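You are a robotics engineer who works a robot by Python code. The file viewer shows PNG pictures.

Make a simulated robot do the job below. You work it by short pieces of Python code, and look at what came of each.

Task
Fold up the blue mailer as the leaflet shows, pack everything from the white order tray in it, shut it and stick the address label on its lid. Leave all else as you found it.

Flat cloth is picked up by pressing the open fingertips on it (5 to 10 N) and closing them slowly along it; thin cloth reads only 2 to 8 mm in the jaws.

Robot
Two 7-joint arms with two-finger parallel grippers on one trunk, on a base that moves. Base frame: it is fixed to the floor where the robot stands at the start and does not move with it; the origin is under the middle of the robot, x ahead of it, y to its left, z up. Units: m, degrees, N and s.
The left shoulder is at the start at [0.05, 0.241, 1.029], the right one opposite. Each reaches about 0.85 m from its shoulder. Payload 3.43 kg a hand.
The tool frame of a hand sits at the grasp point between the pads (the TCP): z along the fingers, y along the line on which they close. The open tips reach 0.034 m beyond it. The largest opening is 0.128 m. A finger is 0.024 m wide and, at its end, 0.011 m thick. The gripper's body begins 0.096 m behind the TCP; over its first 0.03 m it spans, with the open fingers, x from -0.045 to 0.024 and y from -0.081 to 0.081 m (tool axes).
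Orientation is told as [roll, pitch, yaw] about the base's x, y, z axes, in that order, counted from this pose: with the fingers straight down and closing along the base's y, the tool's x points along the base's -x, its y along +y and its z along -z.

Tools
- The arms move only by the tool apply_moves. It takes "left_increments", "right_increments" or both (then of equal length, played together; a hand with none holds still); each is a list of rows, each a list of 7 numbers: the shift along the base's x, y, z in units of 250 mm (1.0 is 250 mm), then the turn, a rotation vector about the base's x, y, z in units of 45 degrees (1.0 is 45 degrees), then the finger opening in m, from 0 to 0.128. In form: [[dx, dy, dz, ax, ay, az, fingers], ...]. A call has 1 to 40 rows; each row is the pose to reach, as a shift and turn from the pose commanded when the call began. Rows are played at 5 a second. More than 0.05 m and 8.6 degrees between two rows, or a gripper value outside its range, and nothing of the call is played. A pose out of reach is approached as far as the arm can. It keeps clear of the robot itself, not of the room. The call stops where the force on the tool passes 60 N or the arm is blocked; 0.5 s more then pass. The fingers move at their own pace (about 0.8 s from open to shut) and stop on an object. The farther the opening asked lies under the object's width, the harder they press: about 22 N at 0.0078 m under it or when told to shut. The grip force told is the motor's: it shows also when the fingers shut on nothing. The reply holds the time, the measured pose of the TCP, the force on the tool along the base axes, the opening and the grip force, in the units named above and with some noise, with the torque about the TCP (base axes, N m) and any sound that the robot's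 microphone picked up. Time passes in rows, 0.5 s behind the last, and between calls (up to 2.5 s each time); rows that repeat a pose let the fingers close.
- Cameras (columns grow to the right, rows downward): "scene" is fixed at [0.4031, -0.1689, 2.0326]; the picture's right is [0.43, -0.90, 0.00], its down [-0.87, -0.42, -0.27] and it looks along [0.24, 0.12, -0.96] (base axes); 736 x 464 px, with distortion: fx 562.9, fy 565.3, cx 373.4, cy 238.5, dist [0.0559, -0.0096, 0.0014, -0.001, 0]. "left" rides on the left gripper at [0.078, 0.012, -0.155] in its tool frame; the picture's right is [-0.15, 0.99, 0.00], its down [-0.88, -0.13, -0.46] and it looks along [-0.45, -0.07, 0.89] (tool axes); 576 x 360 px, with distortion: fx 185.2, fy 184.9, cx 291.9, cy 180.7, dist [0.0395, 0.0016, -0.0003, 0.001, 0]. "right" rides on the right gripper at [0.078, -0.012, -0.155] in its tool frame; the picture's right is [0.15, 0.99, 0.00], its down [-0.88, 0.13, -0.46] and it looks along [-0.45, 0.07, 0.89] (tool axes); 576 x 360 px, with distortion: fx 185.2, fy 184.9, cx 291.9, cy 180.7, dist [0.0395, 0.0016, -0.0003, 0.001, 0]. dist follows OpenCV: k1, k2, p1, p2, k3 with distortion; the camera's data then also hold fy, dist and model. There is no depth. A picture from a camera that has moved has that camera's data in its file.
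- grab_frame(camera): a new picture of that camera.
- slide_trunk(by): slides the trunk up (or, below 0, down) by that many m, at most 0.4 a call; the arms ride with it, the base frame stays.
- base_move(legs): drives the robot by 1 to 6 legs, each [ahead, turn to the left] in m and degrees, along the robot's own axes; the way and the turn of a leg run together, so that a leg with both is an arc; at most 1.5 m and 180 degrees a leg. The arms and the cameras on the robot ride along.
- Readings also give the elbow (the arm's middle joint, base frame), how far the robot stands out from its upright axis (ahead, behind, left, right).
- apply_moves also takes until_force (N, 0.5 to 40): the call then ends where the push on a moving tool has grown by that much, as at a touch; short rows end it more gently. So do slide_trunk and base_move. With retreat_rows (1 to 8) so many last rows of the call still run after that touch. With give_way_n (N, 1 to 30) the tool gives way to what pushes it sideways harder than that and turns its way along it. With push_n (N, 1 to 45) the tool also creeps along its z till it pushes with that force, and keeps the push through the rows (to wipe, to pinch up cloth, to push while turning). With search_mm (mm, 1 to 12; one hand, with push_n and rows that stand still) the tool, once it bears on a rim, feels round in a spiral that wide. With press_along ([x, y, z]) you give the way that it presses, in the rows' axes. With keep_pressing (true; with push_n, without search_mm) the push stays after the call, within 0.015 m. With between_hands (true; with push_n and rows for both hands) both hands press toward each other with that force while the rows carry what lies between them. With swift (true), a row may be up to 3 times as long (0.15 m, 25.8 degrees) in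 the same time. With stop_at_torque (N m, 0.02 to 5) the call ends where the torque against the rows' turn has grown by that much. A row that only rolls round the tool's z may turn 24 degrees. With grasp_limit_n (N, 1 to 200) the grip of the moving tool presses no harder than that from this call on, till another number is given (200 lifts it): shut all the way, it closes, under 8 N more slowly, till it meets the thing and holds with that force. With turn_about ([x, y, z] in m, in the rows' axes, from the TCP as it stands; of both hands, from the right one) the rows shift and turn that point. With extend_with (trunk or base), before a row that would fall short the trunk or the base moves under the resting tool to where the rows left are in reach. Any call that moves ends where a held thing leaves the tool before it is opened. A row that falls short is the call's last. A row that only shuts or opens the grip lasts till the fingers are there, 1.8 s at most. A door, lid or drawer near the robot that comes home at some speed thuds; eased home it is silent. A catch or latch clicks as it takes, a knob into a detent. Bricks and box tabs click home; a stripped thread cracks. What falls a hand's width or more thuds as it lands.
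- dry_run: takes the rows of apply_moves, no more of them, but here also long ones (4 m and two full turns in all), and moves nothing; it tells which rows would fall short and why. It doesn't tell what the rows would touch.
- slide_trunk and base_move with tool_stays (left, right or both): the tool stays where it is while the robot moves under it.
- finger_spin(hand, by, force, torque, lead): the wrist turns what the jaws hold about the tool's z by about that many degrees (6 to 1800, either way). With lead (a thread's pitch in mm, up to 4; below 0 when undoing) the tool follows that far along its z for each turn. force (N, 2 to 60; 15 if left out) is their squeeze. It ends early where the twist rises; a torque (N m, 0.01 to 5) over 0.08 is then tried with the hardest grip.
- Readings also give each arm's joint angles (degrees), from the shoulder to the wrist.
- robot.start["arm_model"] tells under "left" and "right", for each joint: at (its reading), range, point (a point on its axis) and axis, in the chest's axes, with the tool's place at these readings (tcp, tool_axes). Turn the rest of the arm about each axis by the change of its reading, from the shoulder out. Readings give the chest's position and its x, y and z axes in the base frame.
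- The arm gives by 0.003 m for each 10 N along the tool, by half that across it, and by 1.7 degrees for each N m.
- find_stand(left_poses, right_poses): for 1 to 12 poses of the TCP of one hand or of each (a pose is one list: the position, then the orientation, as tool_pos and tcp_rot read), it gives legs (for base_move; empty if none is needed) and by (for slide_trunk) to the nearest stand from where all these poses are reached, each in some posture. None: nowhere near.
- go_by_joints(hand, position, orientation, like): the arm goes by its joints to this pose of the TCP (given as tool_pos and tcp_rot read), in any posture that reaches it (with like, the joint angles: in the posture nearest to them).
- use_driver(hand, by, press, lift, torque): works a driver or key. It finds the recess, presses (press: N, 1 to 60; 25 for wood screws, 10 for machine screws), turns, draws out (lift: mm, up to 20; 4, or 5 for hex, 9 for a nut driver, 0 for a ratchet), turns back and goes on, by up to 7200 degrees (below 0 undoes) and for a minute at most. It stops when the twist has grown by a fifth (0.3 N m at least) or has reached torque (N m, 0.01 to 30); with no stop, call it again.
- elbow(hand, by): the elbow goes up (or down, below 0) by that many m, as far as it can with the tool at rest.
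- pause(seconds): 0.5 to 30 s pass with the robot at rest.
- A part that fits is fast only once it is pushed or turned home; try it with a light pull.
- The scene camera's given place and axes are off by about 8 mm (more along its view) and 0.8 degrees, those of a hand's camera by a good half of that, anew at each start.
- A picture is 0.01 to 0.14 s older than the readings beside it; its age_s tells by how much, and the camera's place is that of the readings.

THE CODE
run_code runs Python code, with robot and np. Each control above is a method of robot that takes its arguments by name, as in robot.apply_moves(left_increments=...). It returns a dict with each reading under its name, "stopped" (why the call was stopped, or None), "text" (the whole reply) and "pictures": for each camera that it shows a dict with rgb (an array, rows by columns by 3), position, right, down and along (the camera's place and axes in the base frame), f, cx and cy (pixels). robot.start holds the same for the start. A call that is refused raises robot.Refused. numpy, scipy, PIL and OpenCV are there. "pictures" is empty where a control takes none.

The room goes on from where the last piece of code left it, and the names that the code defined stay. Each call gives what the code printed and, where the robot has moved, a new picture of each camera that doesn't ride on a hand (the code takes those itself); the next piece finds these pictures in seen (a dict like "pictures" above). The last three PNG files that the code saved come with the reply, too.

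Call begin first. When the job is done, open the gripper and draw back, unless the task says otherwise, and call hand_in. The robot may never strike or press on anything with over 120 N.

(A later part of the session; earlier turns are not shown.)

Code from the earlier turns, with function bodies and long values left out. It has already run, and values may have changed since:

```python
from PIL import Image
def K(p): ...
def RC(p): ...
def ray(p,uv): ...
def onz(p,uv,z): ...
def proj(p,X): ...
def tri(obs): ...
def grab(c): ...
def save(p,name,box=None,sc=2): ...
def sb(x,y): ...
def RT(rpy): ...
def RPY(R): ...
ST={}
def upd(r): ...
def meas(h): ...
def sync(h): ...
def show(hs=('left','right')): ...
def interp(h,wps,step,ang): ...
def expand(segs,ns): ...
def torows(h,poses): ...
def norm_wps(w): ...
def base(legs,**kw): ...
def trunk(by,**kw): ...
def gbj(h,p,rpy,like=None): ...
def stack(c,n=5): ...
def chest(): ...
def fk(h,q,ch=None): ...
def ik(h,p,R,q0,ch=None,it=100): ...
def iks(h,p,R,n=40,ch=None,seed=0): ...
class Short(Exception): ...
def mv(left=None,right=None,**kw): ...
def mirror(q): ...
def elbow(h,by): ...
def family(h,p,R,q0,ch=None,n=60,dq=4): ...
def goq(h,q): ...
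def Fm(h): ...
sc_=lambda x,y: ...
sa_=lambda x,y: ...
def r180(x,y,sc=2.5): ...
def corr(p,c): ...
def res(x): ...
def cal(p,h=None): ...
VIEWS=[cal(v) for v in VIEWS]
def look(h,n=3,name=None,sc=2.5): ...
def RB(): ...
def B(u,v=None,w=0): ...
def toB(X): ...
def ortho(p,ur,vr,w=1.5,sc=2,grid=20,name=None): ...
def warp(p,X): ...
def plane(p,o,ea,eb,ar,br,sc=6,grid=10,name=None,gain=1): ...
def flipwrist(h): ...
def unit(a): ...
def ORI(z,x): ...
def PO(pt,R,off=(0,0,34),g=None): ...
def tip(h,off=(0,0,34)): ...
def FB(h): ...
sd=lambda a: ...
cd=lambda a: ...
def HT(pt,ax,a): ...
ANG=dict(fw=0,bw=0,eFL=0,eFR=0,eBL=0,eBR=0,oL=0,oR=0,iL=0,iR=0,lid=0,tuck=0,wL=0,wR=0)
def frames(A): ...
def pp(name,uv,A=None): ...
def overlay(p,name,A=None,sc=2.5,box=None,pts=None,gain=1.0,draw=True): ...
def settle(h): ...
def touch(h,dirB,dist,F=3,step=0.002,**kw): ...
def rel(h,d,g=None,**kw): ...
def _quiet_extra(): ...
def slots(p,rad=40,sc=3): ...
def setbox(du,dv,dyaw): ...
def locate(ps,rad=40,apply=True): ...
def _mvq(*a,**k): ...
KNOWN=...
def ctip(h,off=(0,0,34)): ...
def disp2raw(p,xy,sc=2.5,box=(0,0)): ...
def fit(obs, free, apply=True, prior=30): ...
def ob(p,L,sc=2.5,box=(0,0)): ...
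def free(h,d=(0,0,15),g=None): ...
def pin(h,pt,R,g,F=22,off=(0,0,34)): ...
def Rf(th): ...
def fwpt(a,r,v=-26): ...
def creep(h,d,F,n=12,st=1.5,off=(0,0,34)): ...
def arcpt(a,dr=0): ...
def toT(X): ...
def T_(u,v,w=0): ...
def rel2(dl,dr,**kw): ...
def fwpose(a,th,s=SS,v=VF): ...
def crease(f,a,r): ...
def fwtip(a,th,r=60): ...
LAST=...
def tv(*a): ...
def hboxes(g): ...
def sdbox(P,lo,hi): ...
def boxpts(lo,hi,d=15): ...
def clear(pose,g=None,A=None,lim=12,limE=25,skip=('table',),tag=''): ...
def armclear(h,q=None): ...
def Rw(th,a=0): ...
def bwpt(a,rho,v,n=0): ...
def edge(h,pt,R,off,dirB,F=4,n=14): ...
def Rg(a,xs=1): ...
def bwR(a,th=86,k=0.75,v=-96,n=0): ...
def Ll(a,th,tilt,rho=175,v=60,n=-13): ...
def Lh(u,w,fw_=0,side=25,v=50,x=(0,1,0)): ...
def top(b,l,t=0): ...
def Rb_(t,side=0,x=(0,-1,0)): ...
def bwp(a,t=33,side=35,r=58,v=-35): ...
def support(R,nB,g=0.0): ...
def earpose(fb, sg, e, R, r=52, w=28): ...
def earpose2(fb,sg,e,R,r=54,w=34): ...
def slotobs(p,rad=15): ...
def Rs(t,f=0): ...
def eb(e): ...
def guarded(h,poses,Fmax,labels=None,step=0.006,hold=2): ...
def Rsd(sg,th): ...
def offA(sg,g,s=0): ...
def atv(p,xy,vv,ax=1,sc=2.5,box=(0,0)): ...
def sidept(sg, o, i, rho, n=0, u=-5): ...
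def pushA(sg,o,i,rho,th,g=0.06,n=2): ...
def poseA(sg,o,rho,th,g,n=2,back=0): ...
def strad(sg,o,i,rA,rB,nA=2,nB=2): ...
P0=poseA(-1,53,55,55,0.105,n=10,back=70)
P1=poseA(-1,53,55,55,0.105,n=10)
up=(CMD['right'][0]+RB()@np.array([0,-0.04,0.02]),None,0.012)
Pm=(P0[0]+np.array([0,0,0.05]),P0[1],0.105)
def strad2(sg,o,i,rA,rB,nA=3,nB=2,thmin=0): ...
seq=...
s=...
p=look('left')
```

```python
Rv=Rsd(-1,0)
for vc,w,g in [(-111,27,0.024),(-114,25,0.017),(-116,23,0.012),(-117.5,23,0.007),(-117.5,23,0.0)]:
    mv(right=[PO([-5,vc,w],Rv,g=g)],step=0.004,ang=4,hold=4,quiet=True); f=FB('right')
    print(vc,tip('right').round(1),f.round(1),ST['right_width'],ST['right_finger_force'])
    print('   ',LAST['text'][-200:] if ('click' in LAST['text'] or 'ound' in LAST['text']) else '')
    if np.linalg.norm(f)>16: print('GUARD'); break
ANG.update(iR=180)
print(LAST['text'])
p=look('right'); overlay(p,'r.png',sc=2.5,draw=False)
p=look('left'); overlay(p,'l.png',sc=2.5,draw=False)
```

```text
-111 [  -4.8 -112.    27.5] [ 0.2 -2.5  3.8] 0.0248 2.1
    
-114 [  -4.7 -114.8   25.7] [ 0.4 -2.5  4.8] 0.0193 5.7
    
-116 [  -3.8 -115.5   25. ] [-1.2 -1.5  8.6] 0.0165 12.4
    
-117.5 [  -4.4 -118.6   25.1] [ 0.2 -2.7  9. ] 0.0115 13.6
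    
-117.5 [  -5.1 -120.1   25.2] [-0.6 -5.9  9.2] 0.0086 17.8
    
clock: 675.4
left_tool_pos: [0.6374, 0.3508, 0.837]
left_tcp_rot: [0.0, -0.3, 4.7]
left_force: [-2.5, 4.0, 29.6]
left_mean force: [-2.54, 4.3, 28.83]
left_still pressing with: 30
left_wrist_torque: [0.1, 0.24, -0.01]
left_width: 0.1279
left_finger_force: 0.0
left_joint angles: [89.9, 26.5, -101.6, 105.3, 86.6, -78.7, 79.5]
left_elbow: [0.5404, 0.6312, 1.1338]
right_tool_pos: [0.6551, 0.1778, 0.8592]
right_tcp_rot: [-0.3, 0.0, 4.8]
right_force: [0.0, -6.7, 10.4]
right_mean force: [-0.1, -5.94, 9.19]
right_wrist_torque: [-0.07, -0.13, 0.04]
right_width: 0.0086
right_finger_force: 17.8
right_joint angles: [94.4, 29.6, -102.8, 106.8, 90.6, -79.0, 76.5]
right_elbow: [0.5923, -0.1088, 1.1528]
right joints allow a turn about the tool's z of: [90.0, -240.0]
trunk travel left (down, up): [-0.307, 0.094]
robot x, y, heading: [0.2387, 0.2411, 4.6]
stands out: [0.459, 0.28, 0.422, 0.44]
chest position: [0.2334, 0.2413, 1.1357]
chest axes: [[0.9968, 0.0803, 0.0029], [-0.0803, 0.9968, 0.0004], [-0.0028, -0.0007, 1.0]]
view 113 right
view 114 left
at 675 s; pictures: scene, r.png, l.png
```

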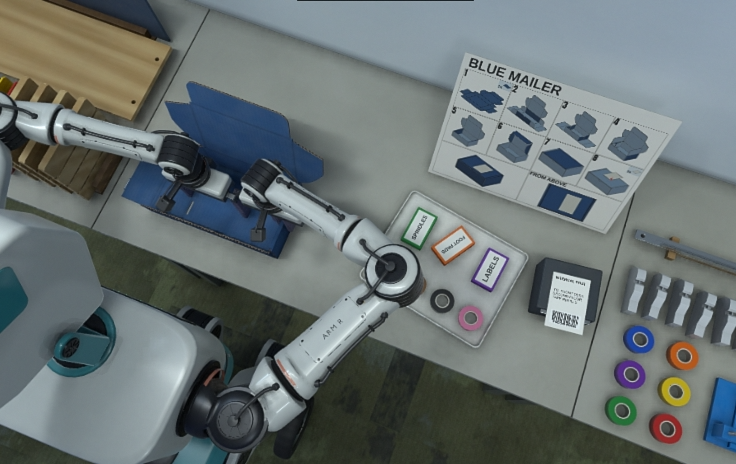

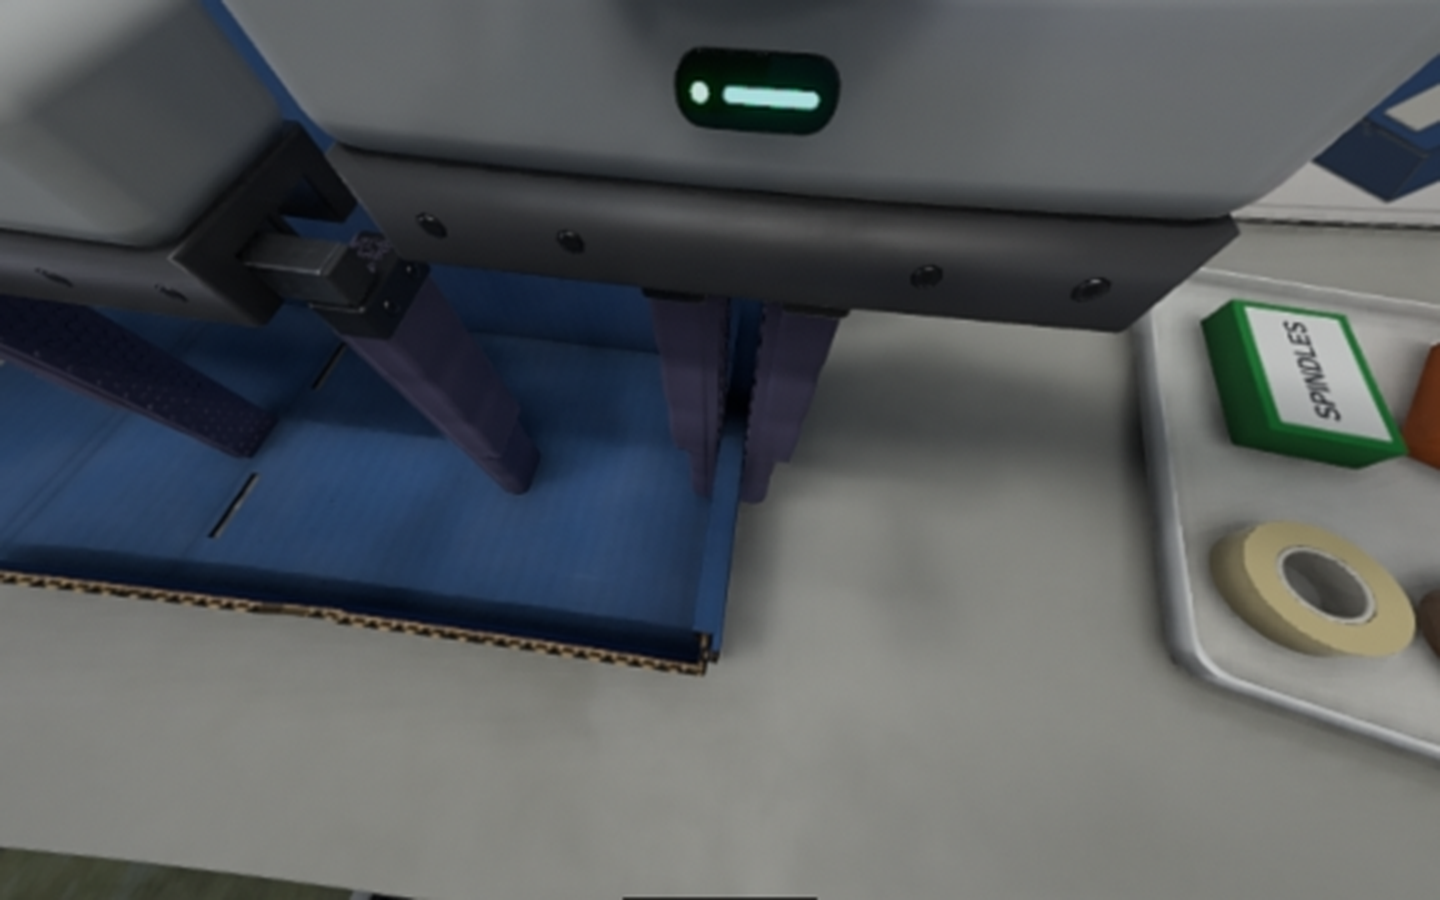

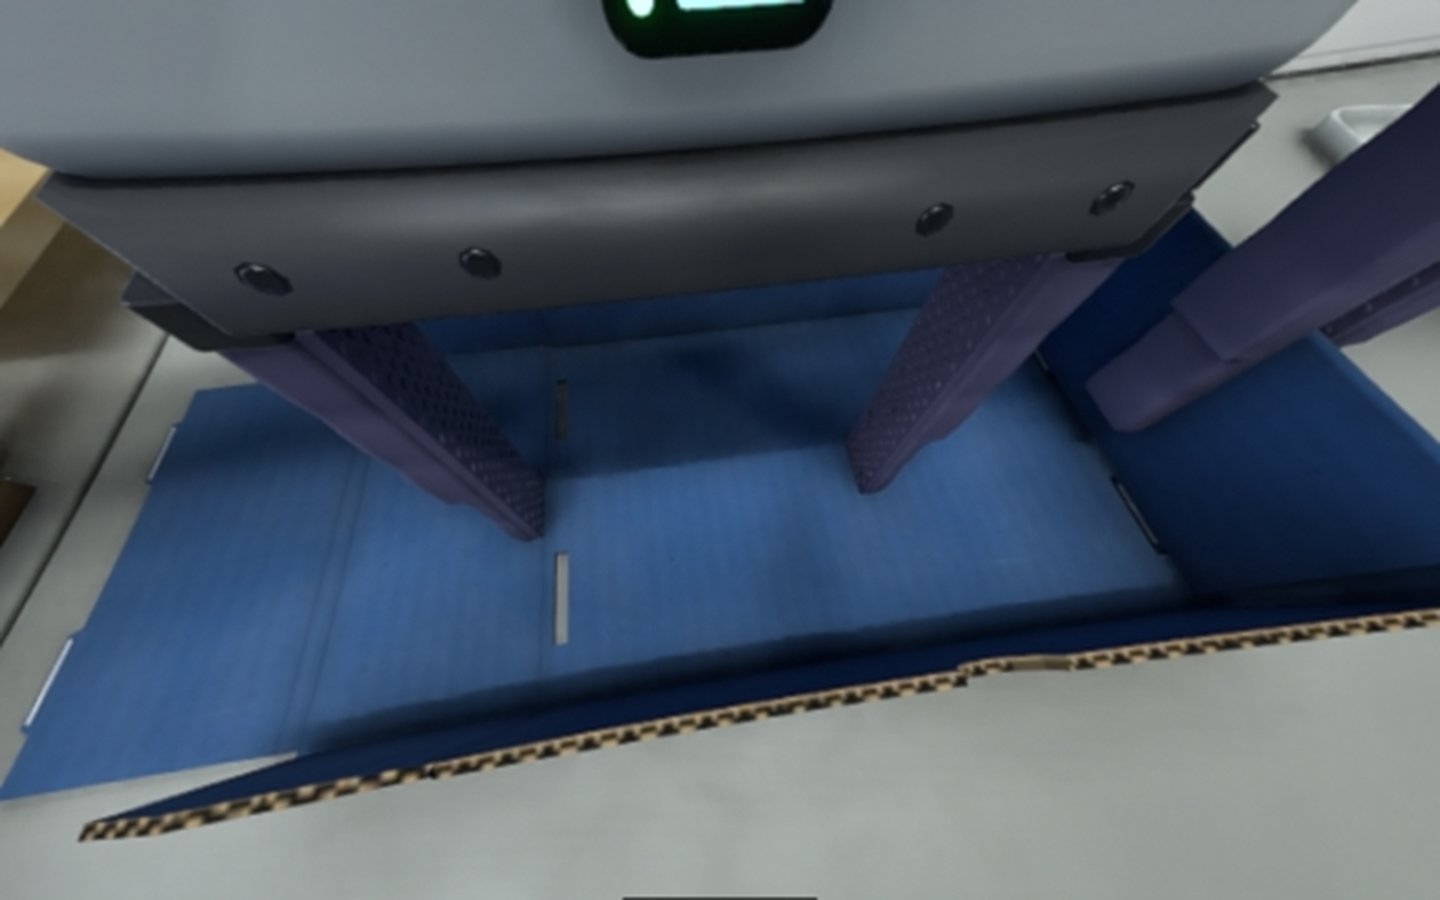

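```python
upd(robot.pause(seconds=1.0)); r=robot.pause(seconds=0.5); print([k for k in r if k not in KNOWN]); print(KNOWN)
p=look('left',n=6); overlay(p,'l.png',sc=9,box=(390,115,500,245),draw=False,gain=2.2)
overlay(VIEWS[112],'l0.png',sc=9,box=(390,115,500,245),draw=False,gain=2.2)
```

```text
[]
{'stopped in row 35 (left hand)', 'stopped in row 15 (right hand)', 'stopped in row 5 (right hand)', 'stopped in row 30 (right hand)', 'stopped in row 16 (right hand)', 'stopped in row 42 (right hand)', 'right_wrist_torque', 'stopped in row 20 (right hand)', 'stopped in row 44 (right hand)', 'stopped in row 22 (right hand)', 'stopped in row 24 (right hand)', 'stopped in row 25 (right hand)', 'robot x, y, heading', 'stopped in row 28 (left hand)', 'stopped in row 43 (left hand)', 'stopped in row 18 (right hand)', 'stopped in row 3 (right hand)', 'stopped in row 1 (right hand)', 'stopped in row 10 (right hand)', 'stopped in row 2 (left hand)', 'stopped in row 5 (left hand)', 'stopped in row 14 (right hand)', 'stopped in row 8 (right hand)', 'right_tool_pos', 'stopped in row 18 (left hand)', 'stopped in row 6 (left hand)', 'chest position', 'stopped in row 3 (left hand)', 'left_finger_force', 'stopped in row 39 (right hand)', 'stopped in row 29 (left hand)', 'left_wrist_torque', 'right_width', 'stopped', 'stopped in row 40 (left hand)', 'stopped in row 35 (right hand)', 'stopped in row 40 (right hand)', 'stopped in row 1 (left hand)', 'stopped in row 31 (right hand)', 'stopped in row 2 (right hand)', 'stopped in row 23 (right hand)', "left joints allow a turn about the tool's z of", 'stopped in row 17 (left hand)', 'left_joint angles', 'stopped in row 44 (left hand)', 'right_finger_force', 'right_elbow', 'stopped in row 33 (left hand)', 'right_mean force', 'stopped in row 4 (right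 hand)', 'text', 'left_mean force', 'right_joint angles', 'stopped in row 33 (right hand)', 'stopped in row 8 (left hand)', 'pictures', 'stopped in row 15 (left hand)', 'stopped in row 41 (left hand)', 'stopped in row 17 (right hand)', 'stopped in row 6 (right hand)', 'stopped in row 32 (right hand)', 'stopped in row 11 (right hand)', 'stopped in row 42 (left hand)', 'stopped in row 36 (right hand)', 'stands out', 'stopped in row 21 (right hand)', 'stopped in row 39 (left hand)', 'right_force', 'stopped in row 26 (right hand)', "right joints allow a turn about the tool's z of", 'stopped in row 9 (right hand)', 'stopped in row 25 (left hand)', 'stopped in row 10 (left hand)', 'stopped in row 19 (left hand)', 'stopped in row 0 (left hand)', 'stopped in row 28 (right hand)', 'trunk travel left (down, up)', 'arm_model', 'left_force', 'left_elbow', 'stopped in row 19 (right hand)', 'stopped in row 30 (left hand)', 'stopped in row 34 (right hand)', 'stopped in row 32 (left hand)', 'stopped in row 29 (right hand)', 'stopped in row 41 (right hand)', 'clock', 'stopped in row 23 (left hand)', 'stopped in row 24 (left hand)', 'right_tcp_rot', 'stopped in row 38 (right hand)', 'stopped in row 16 (left hand)', 'stopped in row 21 (left hand)', 'stopped in row 27 (left hand)', 'left_width', 'stopped in row 38 (left hand)', 'chest axes', 'right_still pressing with', 'stopped in row 4 (left hand)', 'stopped in row 0 (right hand)', 'stopped in row 34 (left hand)', 'stopped in row 12 (left hand)', 'stopped in row 26 (left hand)', 'stopped in row 20 (left hand)', 'stopped in row 13 (right hand)', 'stopped in row 36 (left hand)', 'stopped in row 37 (left hand)', 'stopped in row 11 (left hand)', 'stopped in row 27 (right hand)', 'left_still pressing with', 'stopped in row 37 (right hand)', 'stopped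 in row 12 (right hand)', 'stopped in row 43 (right hand)', 'stopped in row 31 (left hand)', 'left_tool_pos', 'stopped in row 9 (left hand)', 'stopped in row 7 (right hand)', 'left_tcp_rot', 'stopped in row 13 (left hand)', 'stopped in row 14 (left hand)', 'stopped in row 7 (left hand)', 'stopped in row 22 (left hand)'}
view 115 left
at 677 s; pictures: scene, l.png, l0.png
```

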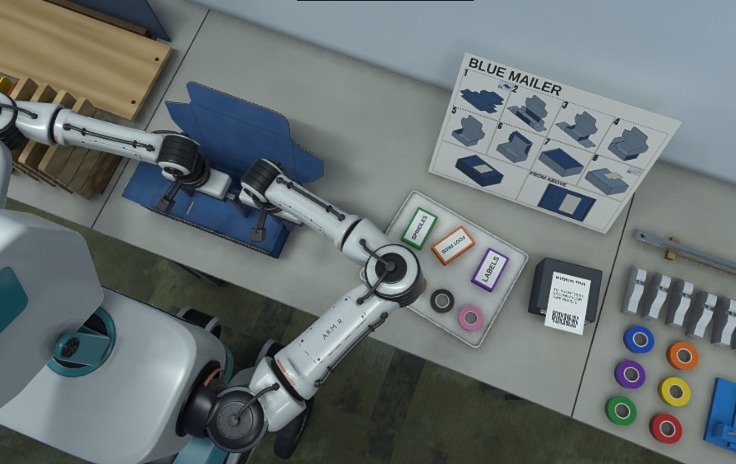

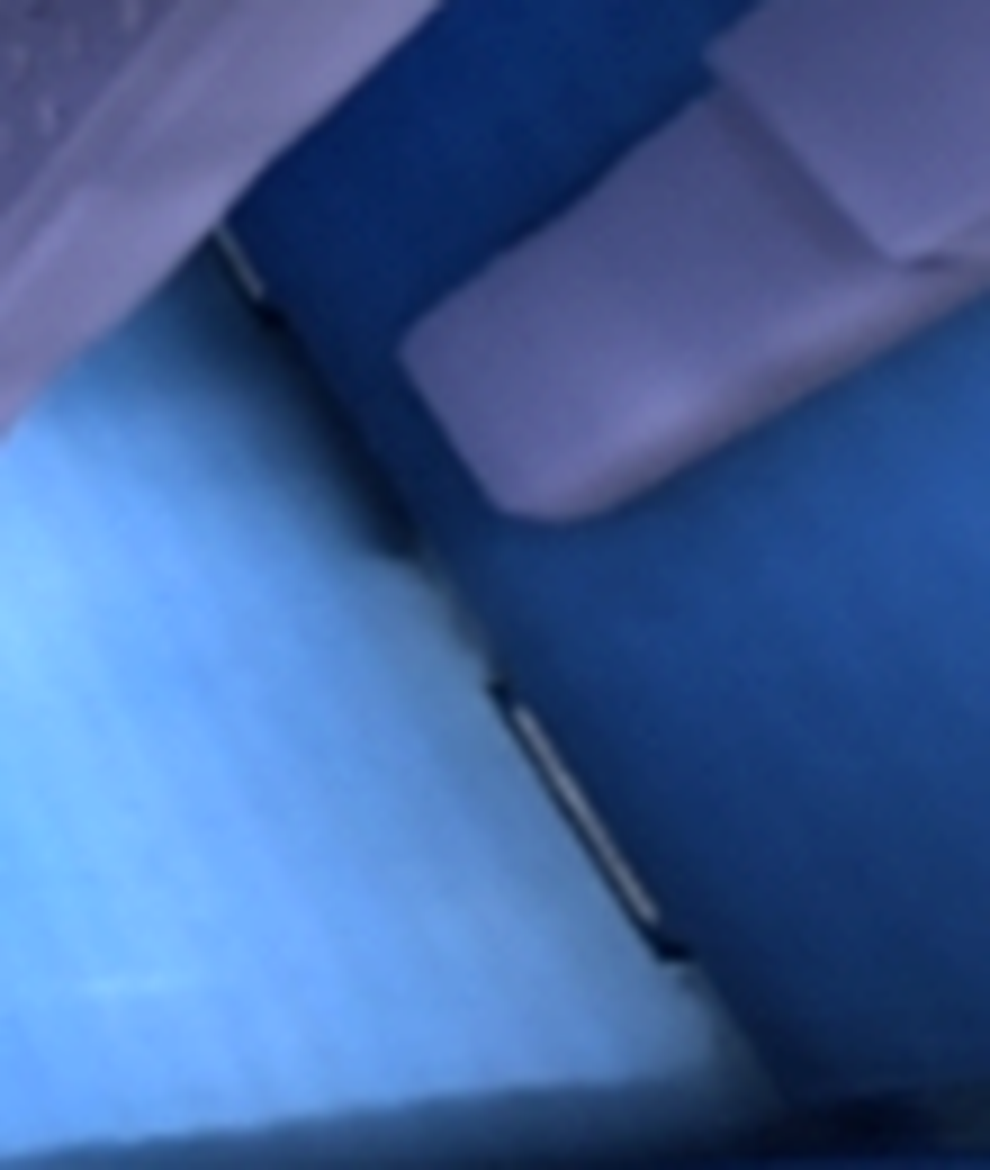

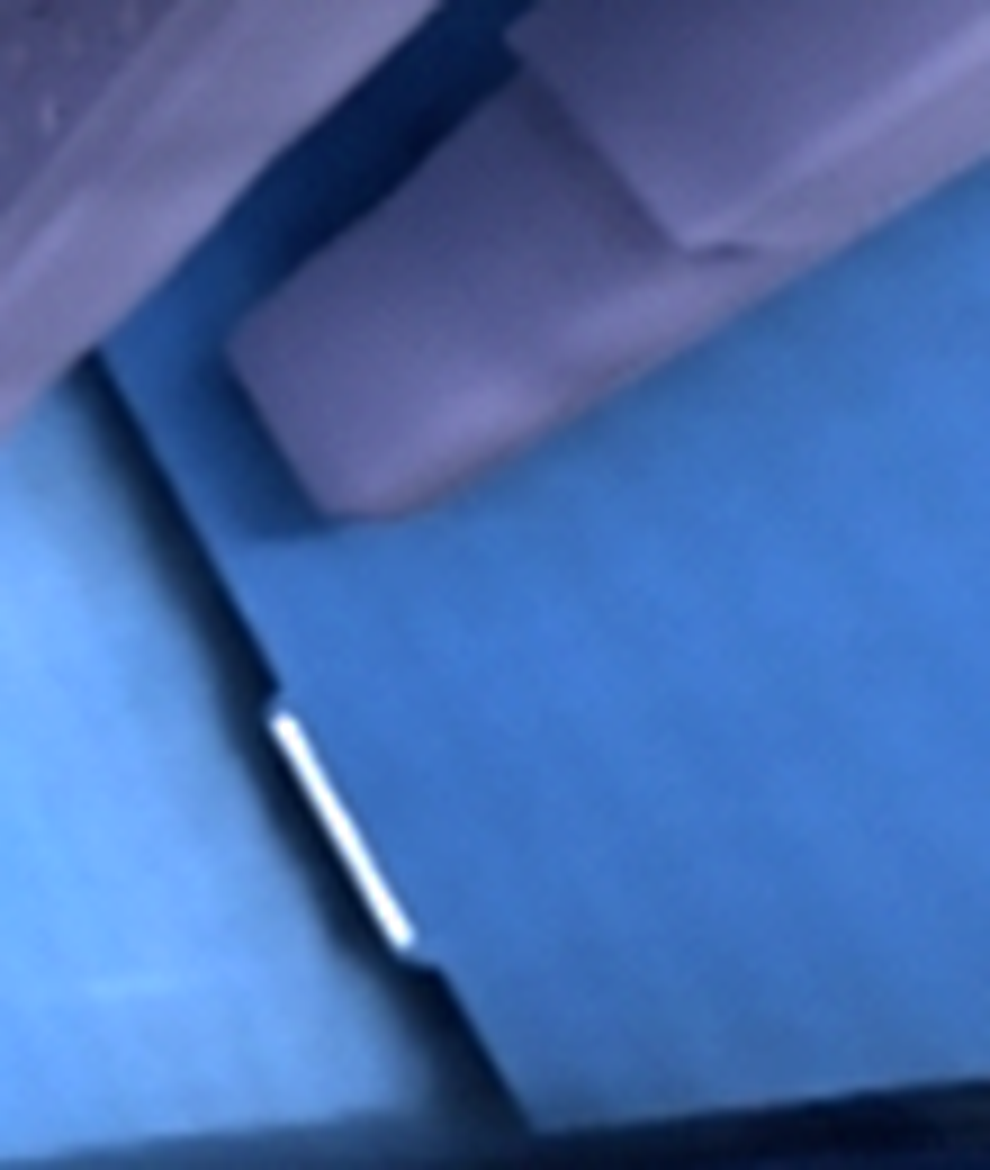

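```python
def snd():
    return [l for l in LAST['text'].split('\n') if not any(l.startswith(k) for k in KNOWN)]
for vc,w,g in [(-119,24,0.0),(-121,24.5,0.0),(-120,25,0.0),(-120,25,0.008),(-120,25,0.012),(-120,25,0.016),(-120,25,0.022)]:
    mv(right=[PO([-5,vc,w],Rv,g=g)],step=0.002,ang=4,hold=4,quiet=True); f=FB('right')
    print(vc,g,tip('right').round(1),f.round(1),ST['right_width'],ST['right_finger_force'],snd())
p=look('left',n=6); overlay(p,'l.png',sc=9,box=(390,115,500,245),draw=False,gain=2.2)
p=look('right'); overlay(p,'r.png',sc=2.5,draw=False)
```

```text
-119 0.0 [  -5.1 -120.    25.2] [ 2.1 -3.6  6.6] 0.0086 17.8 []
-121 0.0 [  -5.  -120.3   25.2] [1.  2.1 3.5] 0.0086 17.6 []
-120 0.0 [  -5.  -120.3   25.2] [1.3 0.6 3.7] 0.0086 17.5 []
-120 0.008 [  -5.  -120.3   25.2] [ 0.7  1.  -0.2] 0.009 3.1 []
-120 0.012 [  -4.  -120.6   25.1] [0.3 0.9 0. ] 0.0129 1.4 []
-120 0.016 [  -3.8 -121.1   25. ] [-0.2  1.3 -0.4] 0.0162 0.6 []
-120 0.022 [  -5.2 -121.4   25.7] [-0.5  1.  -0.1] 0.0225 0.3 []
view 116 left
view 117 right
at 686 s; pictures: scene, l.png, r.png
```

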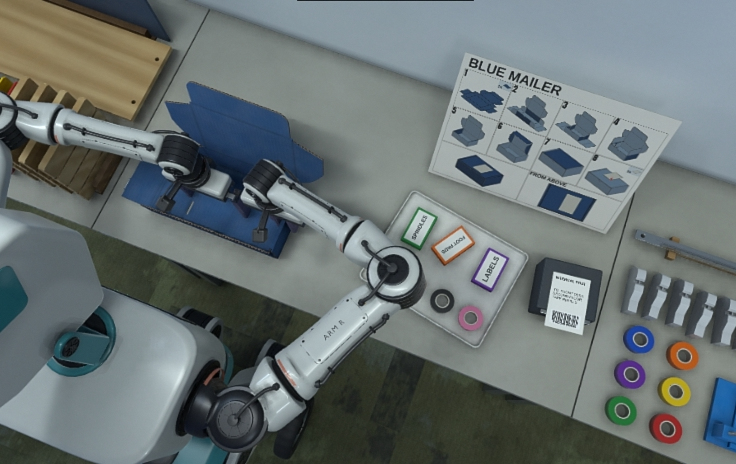

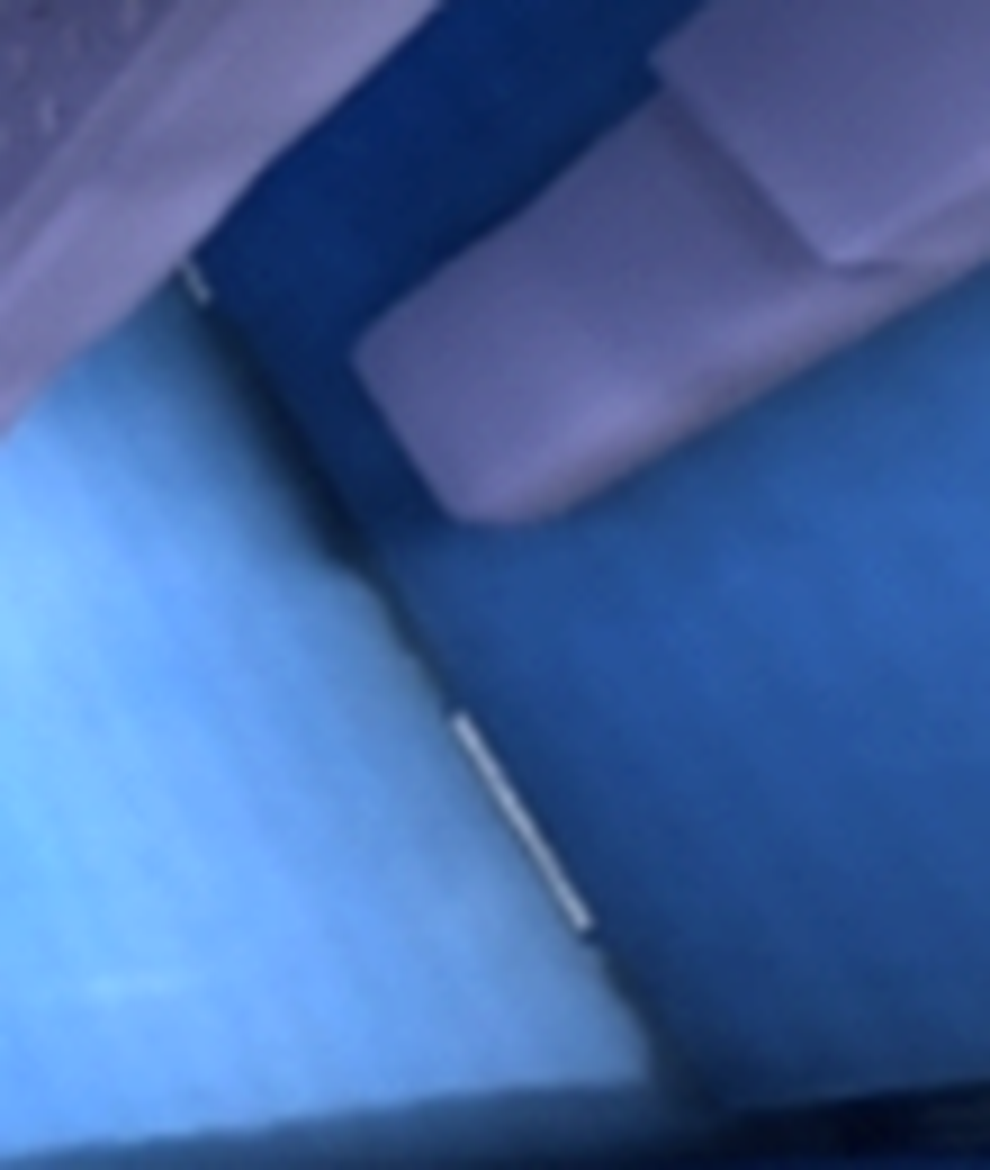

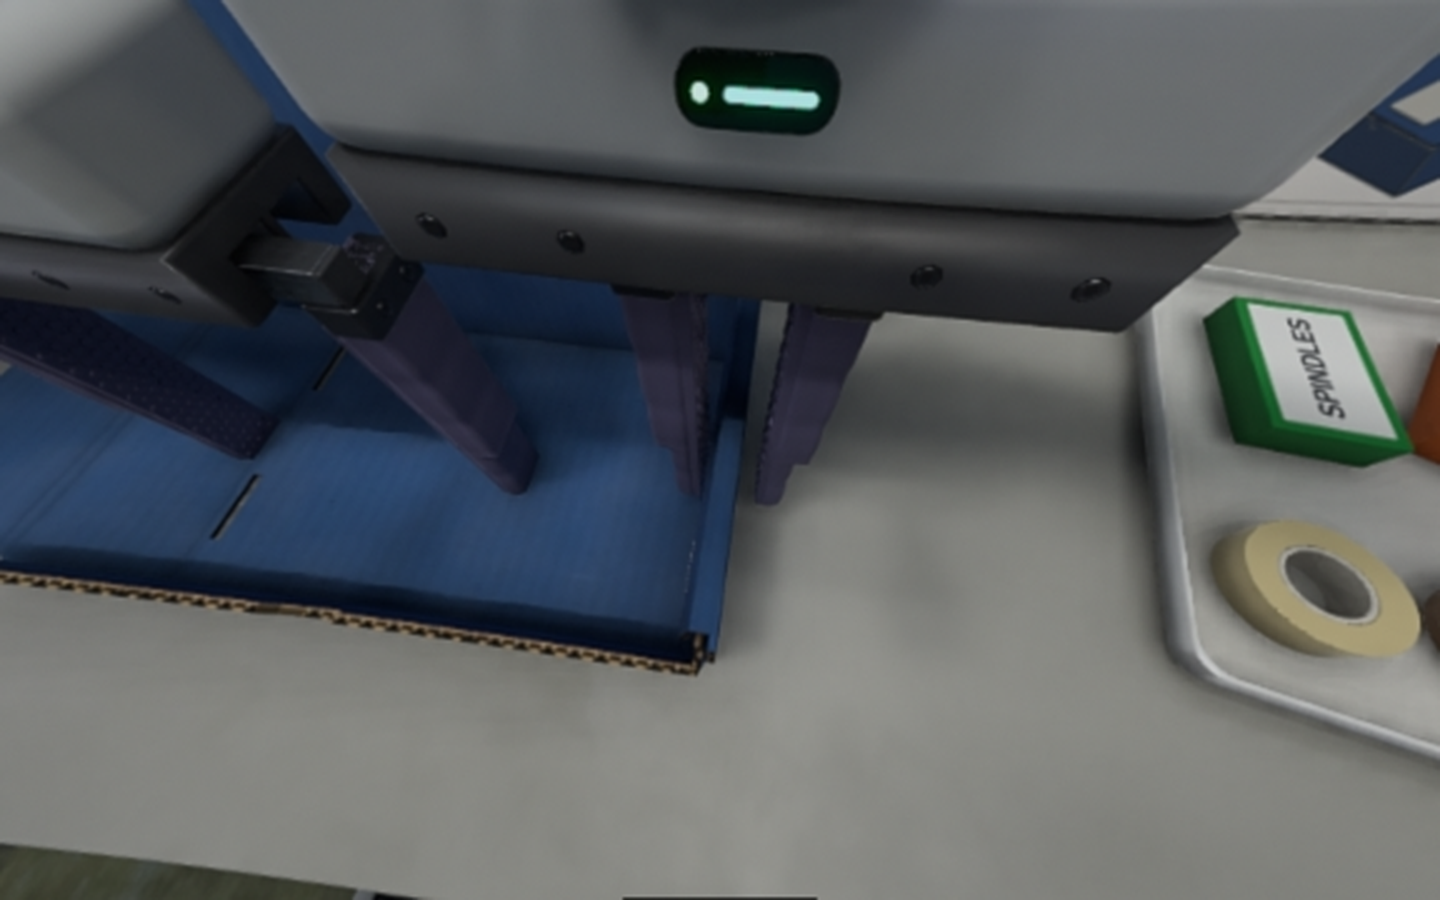

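```python
def step(h,x,tag='',stp=0.003,hold=4):
    mv(**{h:[x]},step=stp,ang=3,hold=hold,quiet=True); f=FB(h)
    print(tag,tip(h).round(1),f.round(1),ST[h+'_wrist_torque'],ST[h+'_width'],ST[h+'_finger_force'],snd()); return f
step('right',PO([-5,-120,15],Rv,g=0.022)); step('right',PO([-5,-120,8],Rv,g=0.022))
step('right',PO([-5,-120,8],Rv,g=0.014)); step('right',PO([-5,-120,8],Rv,g=0.0),hold=6)
p=look('left',n=6); overlay(p,'l.png',sc=9,box=(390,115,500,245),draw=False,gain=2.2)
p=look('right',n=6); overlay(p,'r.png',sc=8,box=(230,150,340,290),draw=False,gain=1.8)
```

```text
[  -4.8 -121.2   14.9] [-0.1  0.6  0.1] [0.03, 0.01, -0.03] 0.0223 0.6 []
 [  -5.8 -120.6    7.4] [0.5 0.8 0.4] [0.04, -0.06, 0.01] 0.0224 0.4 []
 [  -4.8 -120.5    7.4] [0.  1.5 0.2] [0.08, -0.02, 0.0] 0.0148 1.0 []
 [  -4.8 -120.7    7.4] [-0.3  2.6 -0.1] [-0.08, 0.01, -0.03] 0.0087 21.6 []
view 118 left
view 119 right
at 693 s; pictures: scene, l.png, r.png
```

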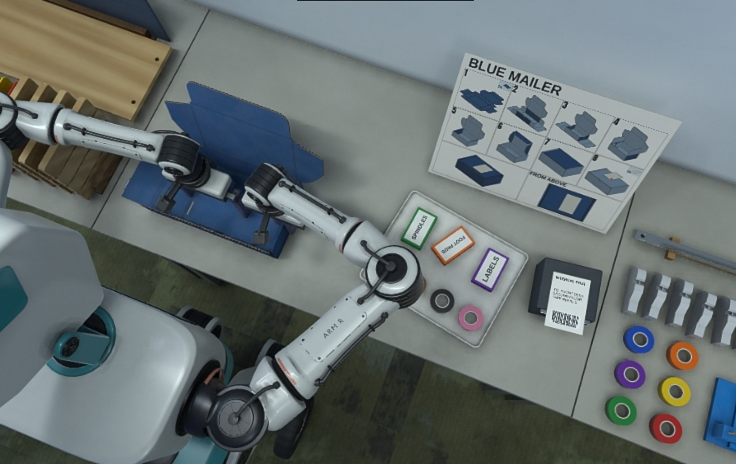

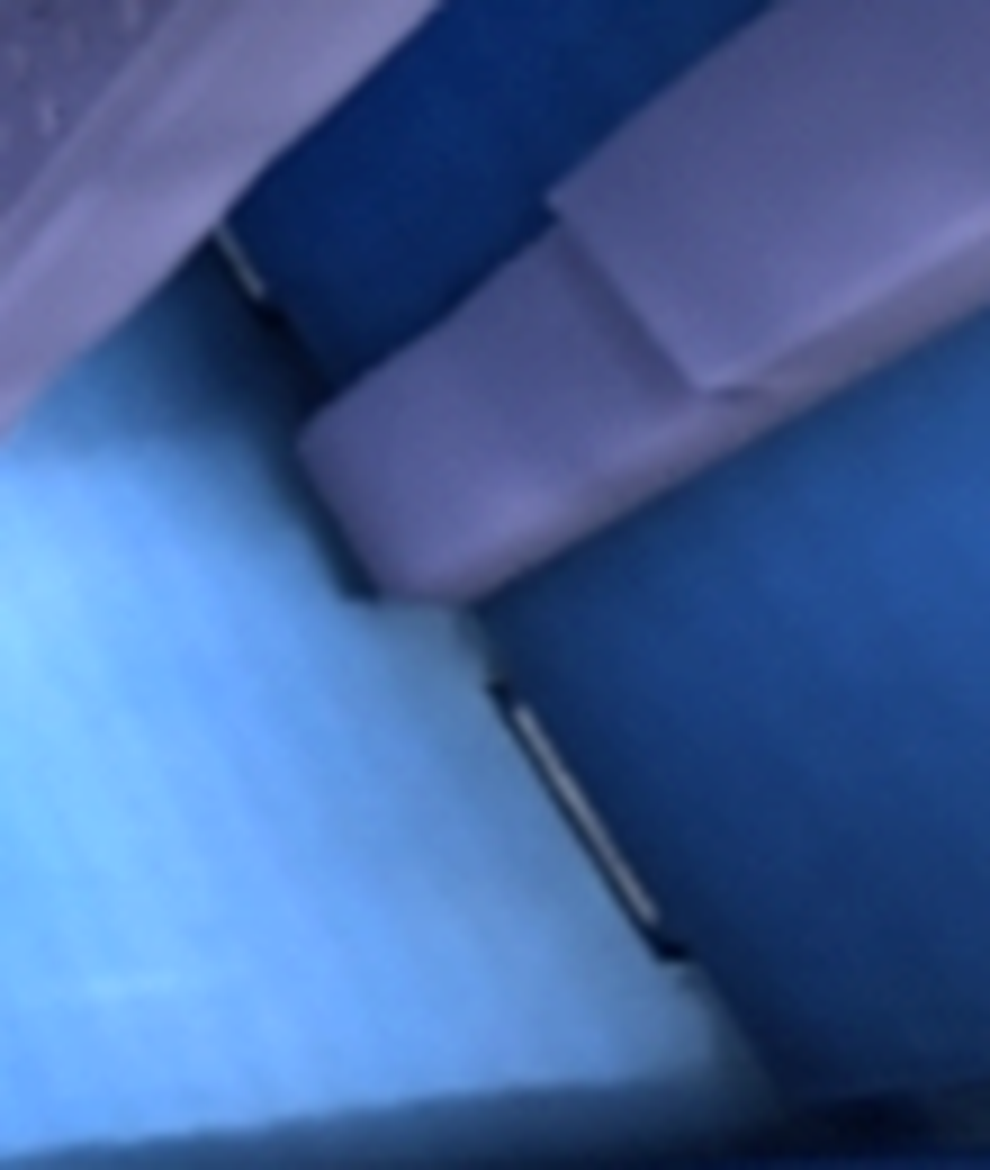

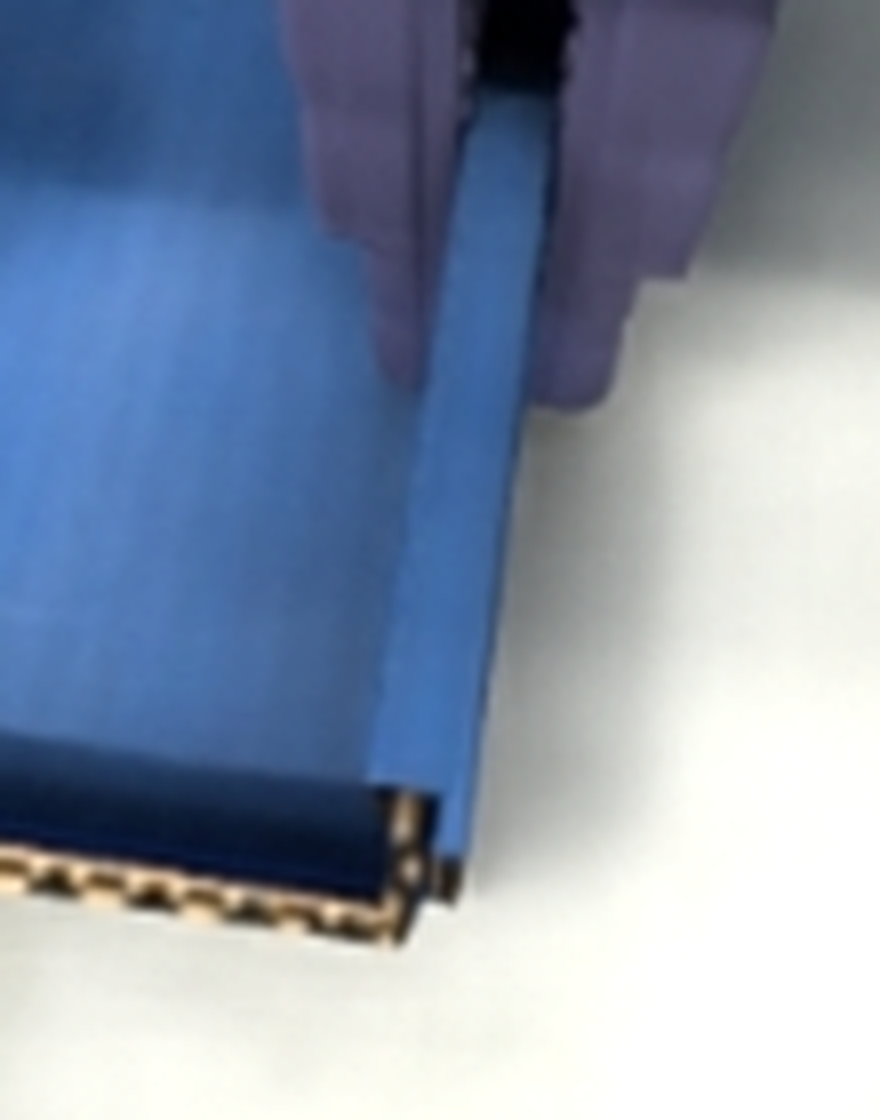

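```python
for w in (6,4,2,0):
    f=step('right',PO([-5,-119.5,w],Rv,g=0.0),w)
    if snd() or f[2]>24: break
p=look('left',n=6); overlay(p,'l.png',sc=9,box=(390,115,500,245),draw=False,gain=2.2)
p=look('right',n=6); overlay(p,'r.png',sc=8,box=(230,150,340,290),draw=False,gain=1.8)
```

```text
6 [  -4.7 -120.6    7.4] [-0.4  0.5  4.5] [-0.09, 0.03, 0.02] 0.0087 22.1 []
4 [  -4.7 -120.6    7.4] [-1.8  1.1  8.9] [-0.12, 0.07, -0.01] 0.0087 22.1 []
2 [  -4.6 -120.6    7.4] [-4.3 -0.4 13.5] [-0.1, 0.02, -0.04] 0.0087 21.7 []
0 [  -4.6 -120.6    7.4] [-4.9 -1.  17.7] [-0.13, 0.14, -0.03] 0.0087 22.0 []
view 120 left
view 121 right
at 698 s; pictures: scene, l.png, r.png
```

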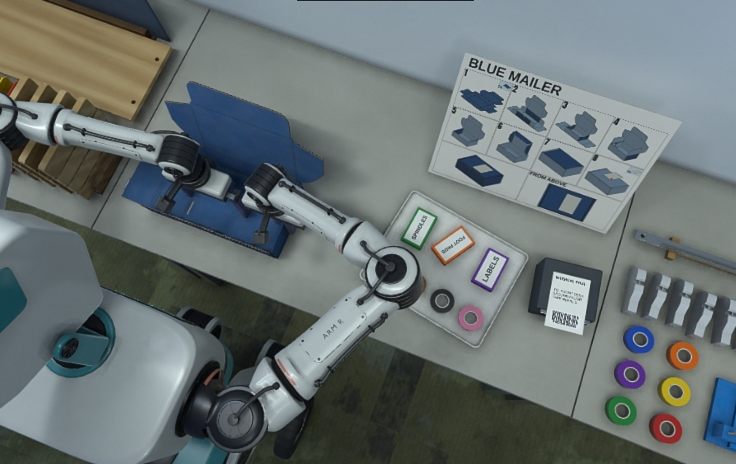

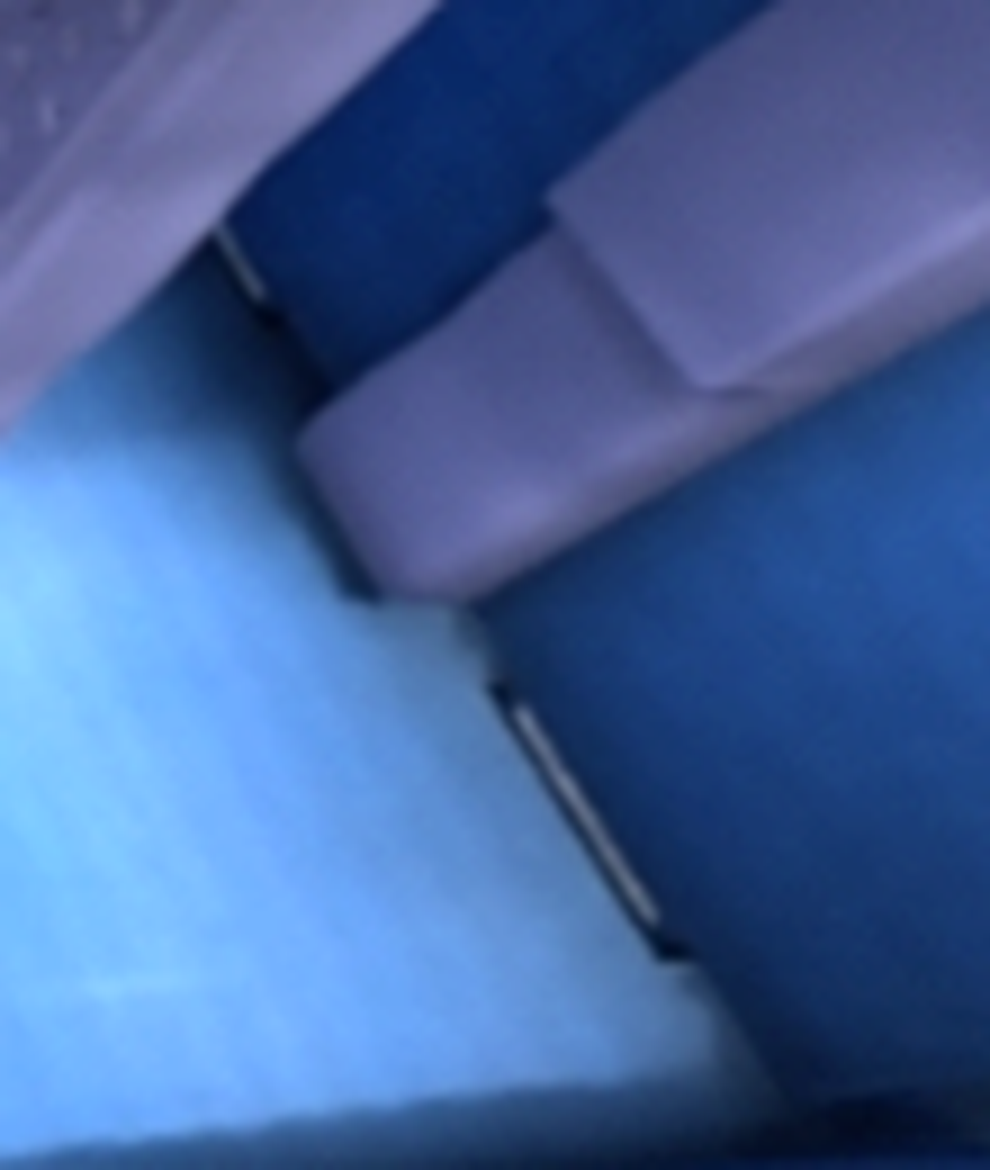

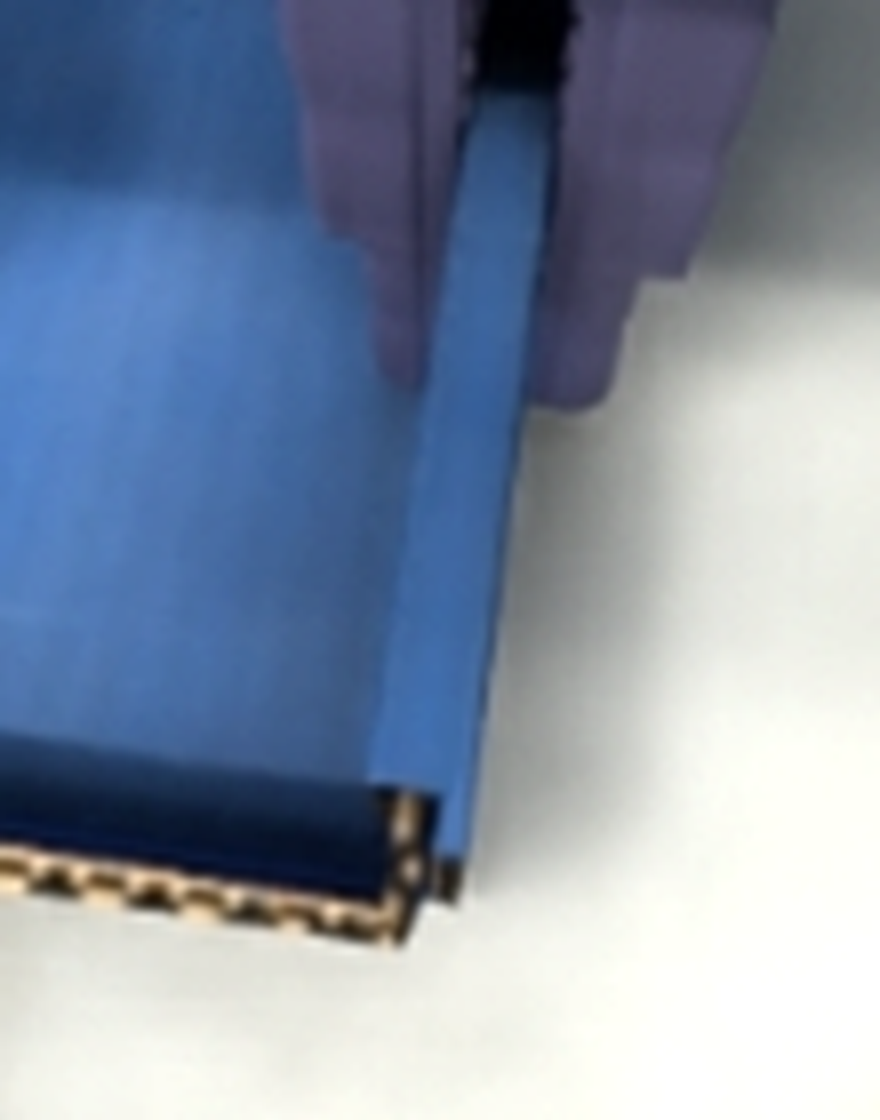

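```python
step('right',PO([-5,-120,7.5],Rv,g=0.0))
ims=[]
for g in (0.012,0.018,0.026,0.036):
    step('right',PO([-5,-120,8 if g<0.015 else 14],Rv,g=g),g)
    p=look('left',n=3); ims.append(overlay(p,'l.png',sc=4,box=(390,115,500,245),draw=False,gain=2.2))
W=Image.new('RGB',(440*4,520)); [W.paste(im,(440*i,0)) for i,im in enumerate(ims)]; W.save('l.png')
p=look('right'); overlay(p,'r.png',sc=2.5,draw=False)
```

```text
[  -4.5 -120.7    7.4] [-2.8  4.1  1.3] [-0.12, -0.03, -0.02] 0.0087 22.0 []
0.012 [  -3.7 -121.8    6.3] [-0.4  1.9  1. ] [0.0, 0.01, 0.02] 0.0121 1.2 []
view 122 left
0.018 [  -5.3 -123.3   13.6] [ 0.  -0.  -0.2] [-0.02, 0.0, 0.03] 0.0181 0.1 []
view 123 left
0.026 [  -5.7 -123.    13.7] [-0.2 -0.2 -0.2] [-0.02, -0.03, 0.01] 0.0262 0.1 []
view 124 left
0.036 [  -5.9 -122.    14. ] [-0.1  0.1 -0.3] [0.02, -0.01, 0.03] 0.0362 0.2 []
view 125 left
view 126 right
at 706 s; pictures: scene, l.png, r.png
```

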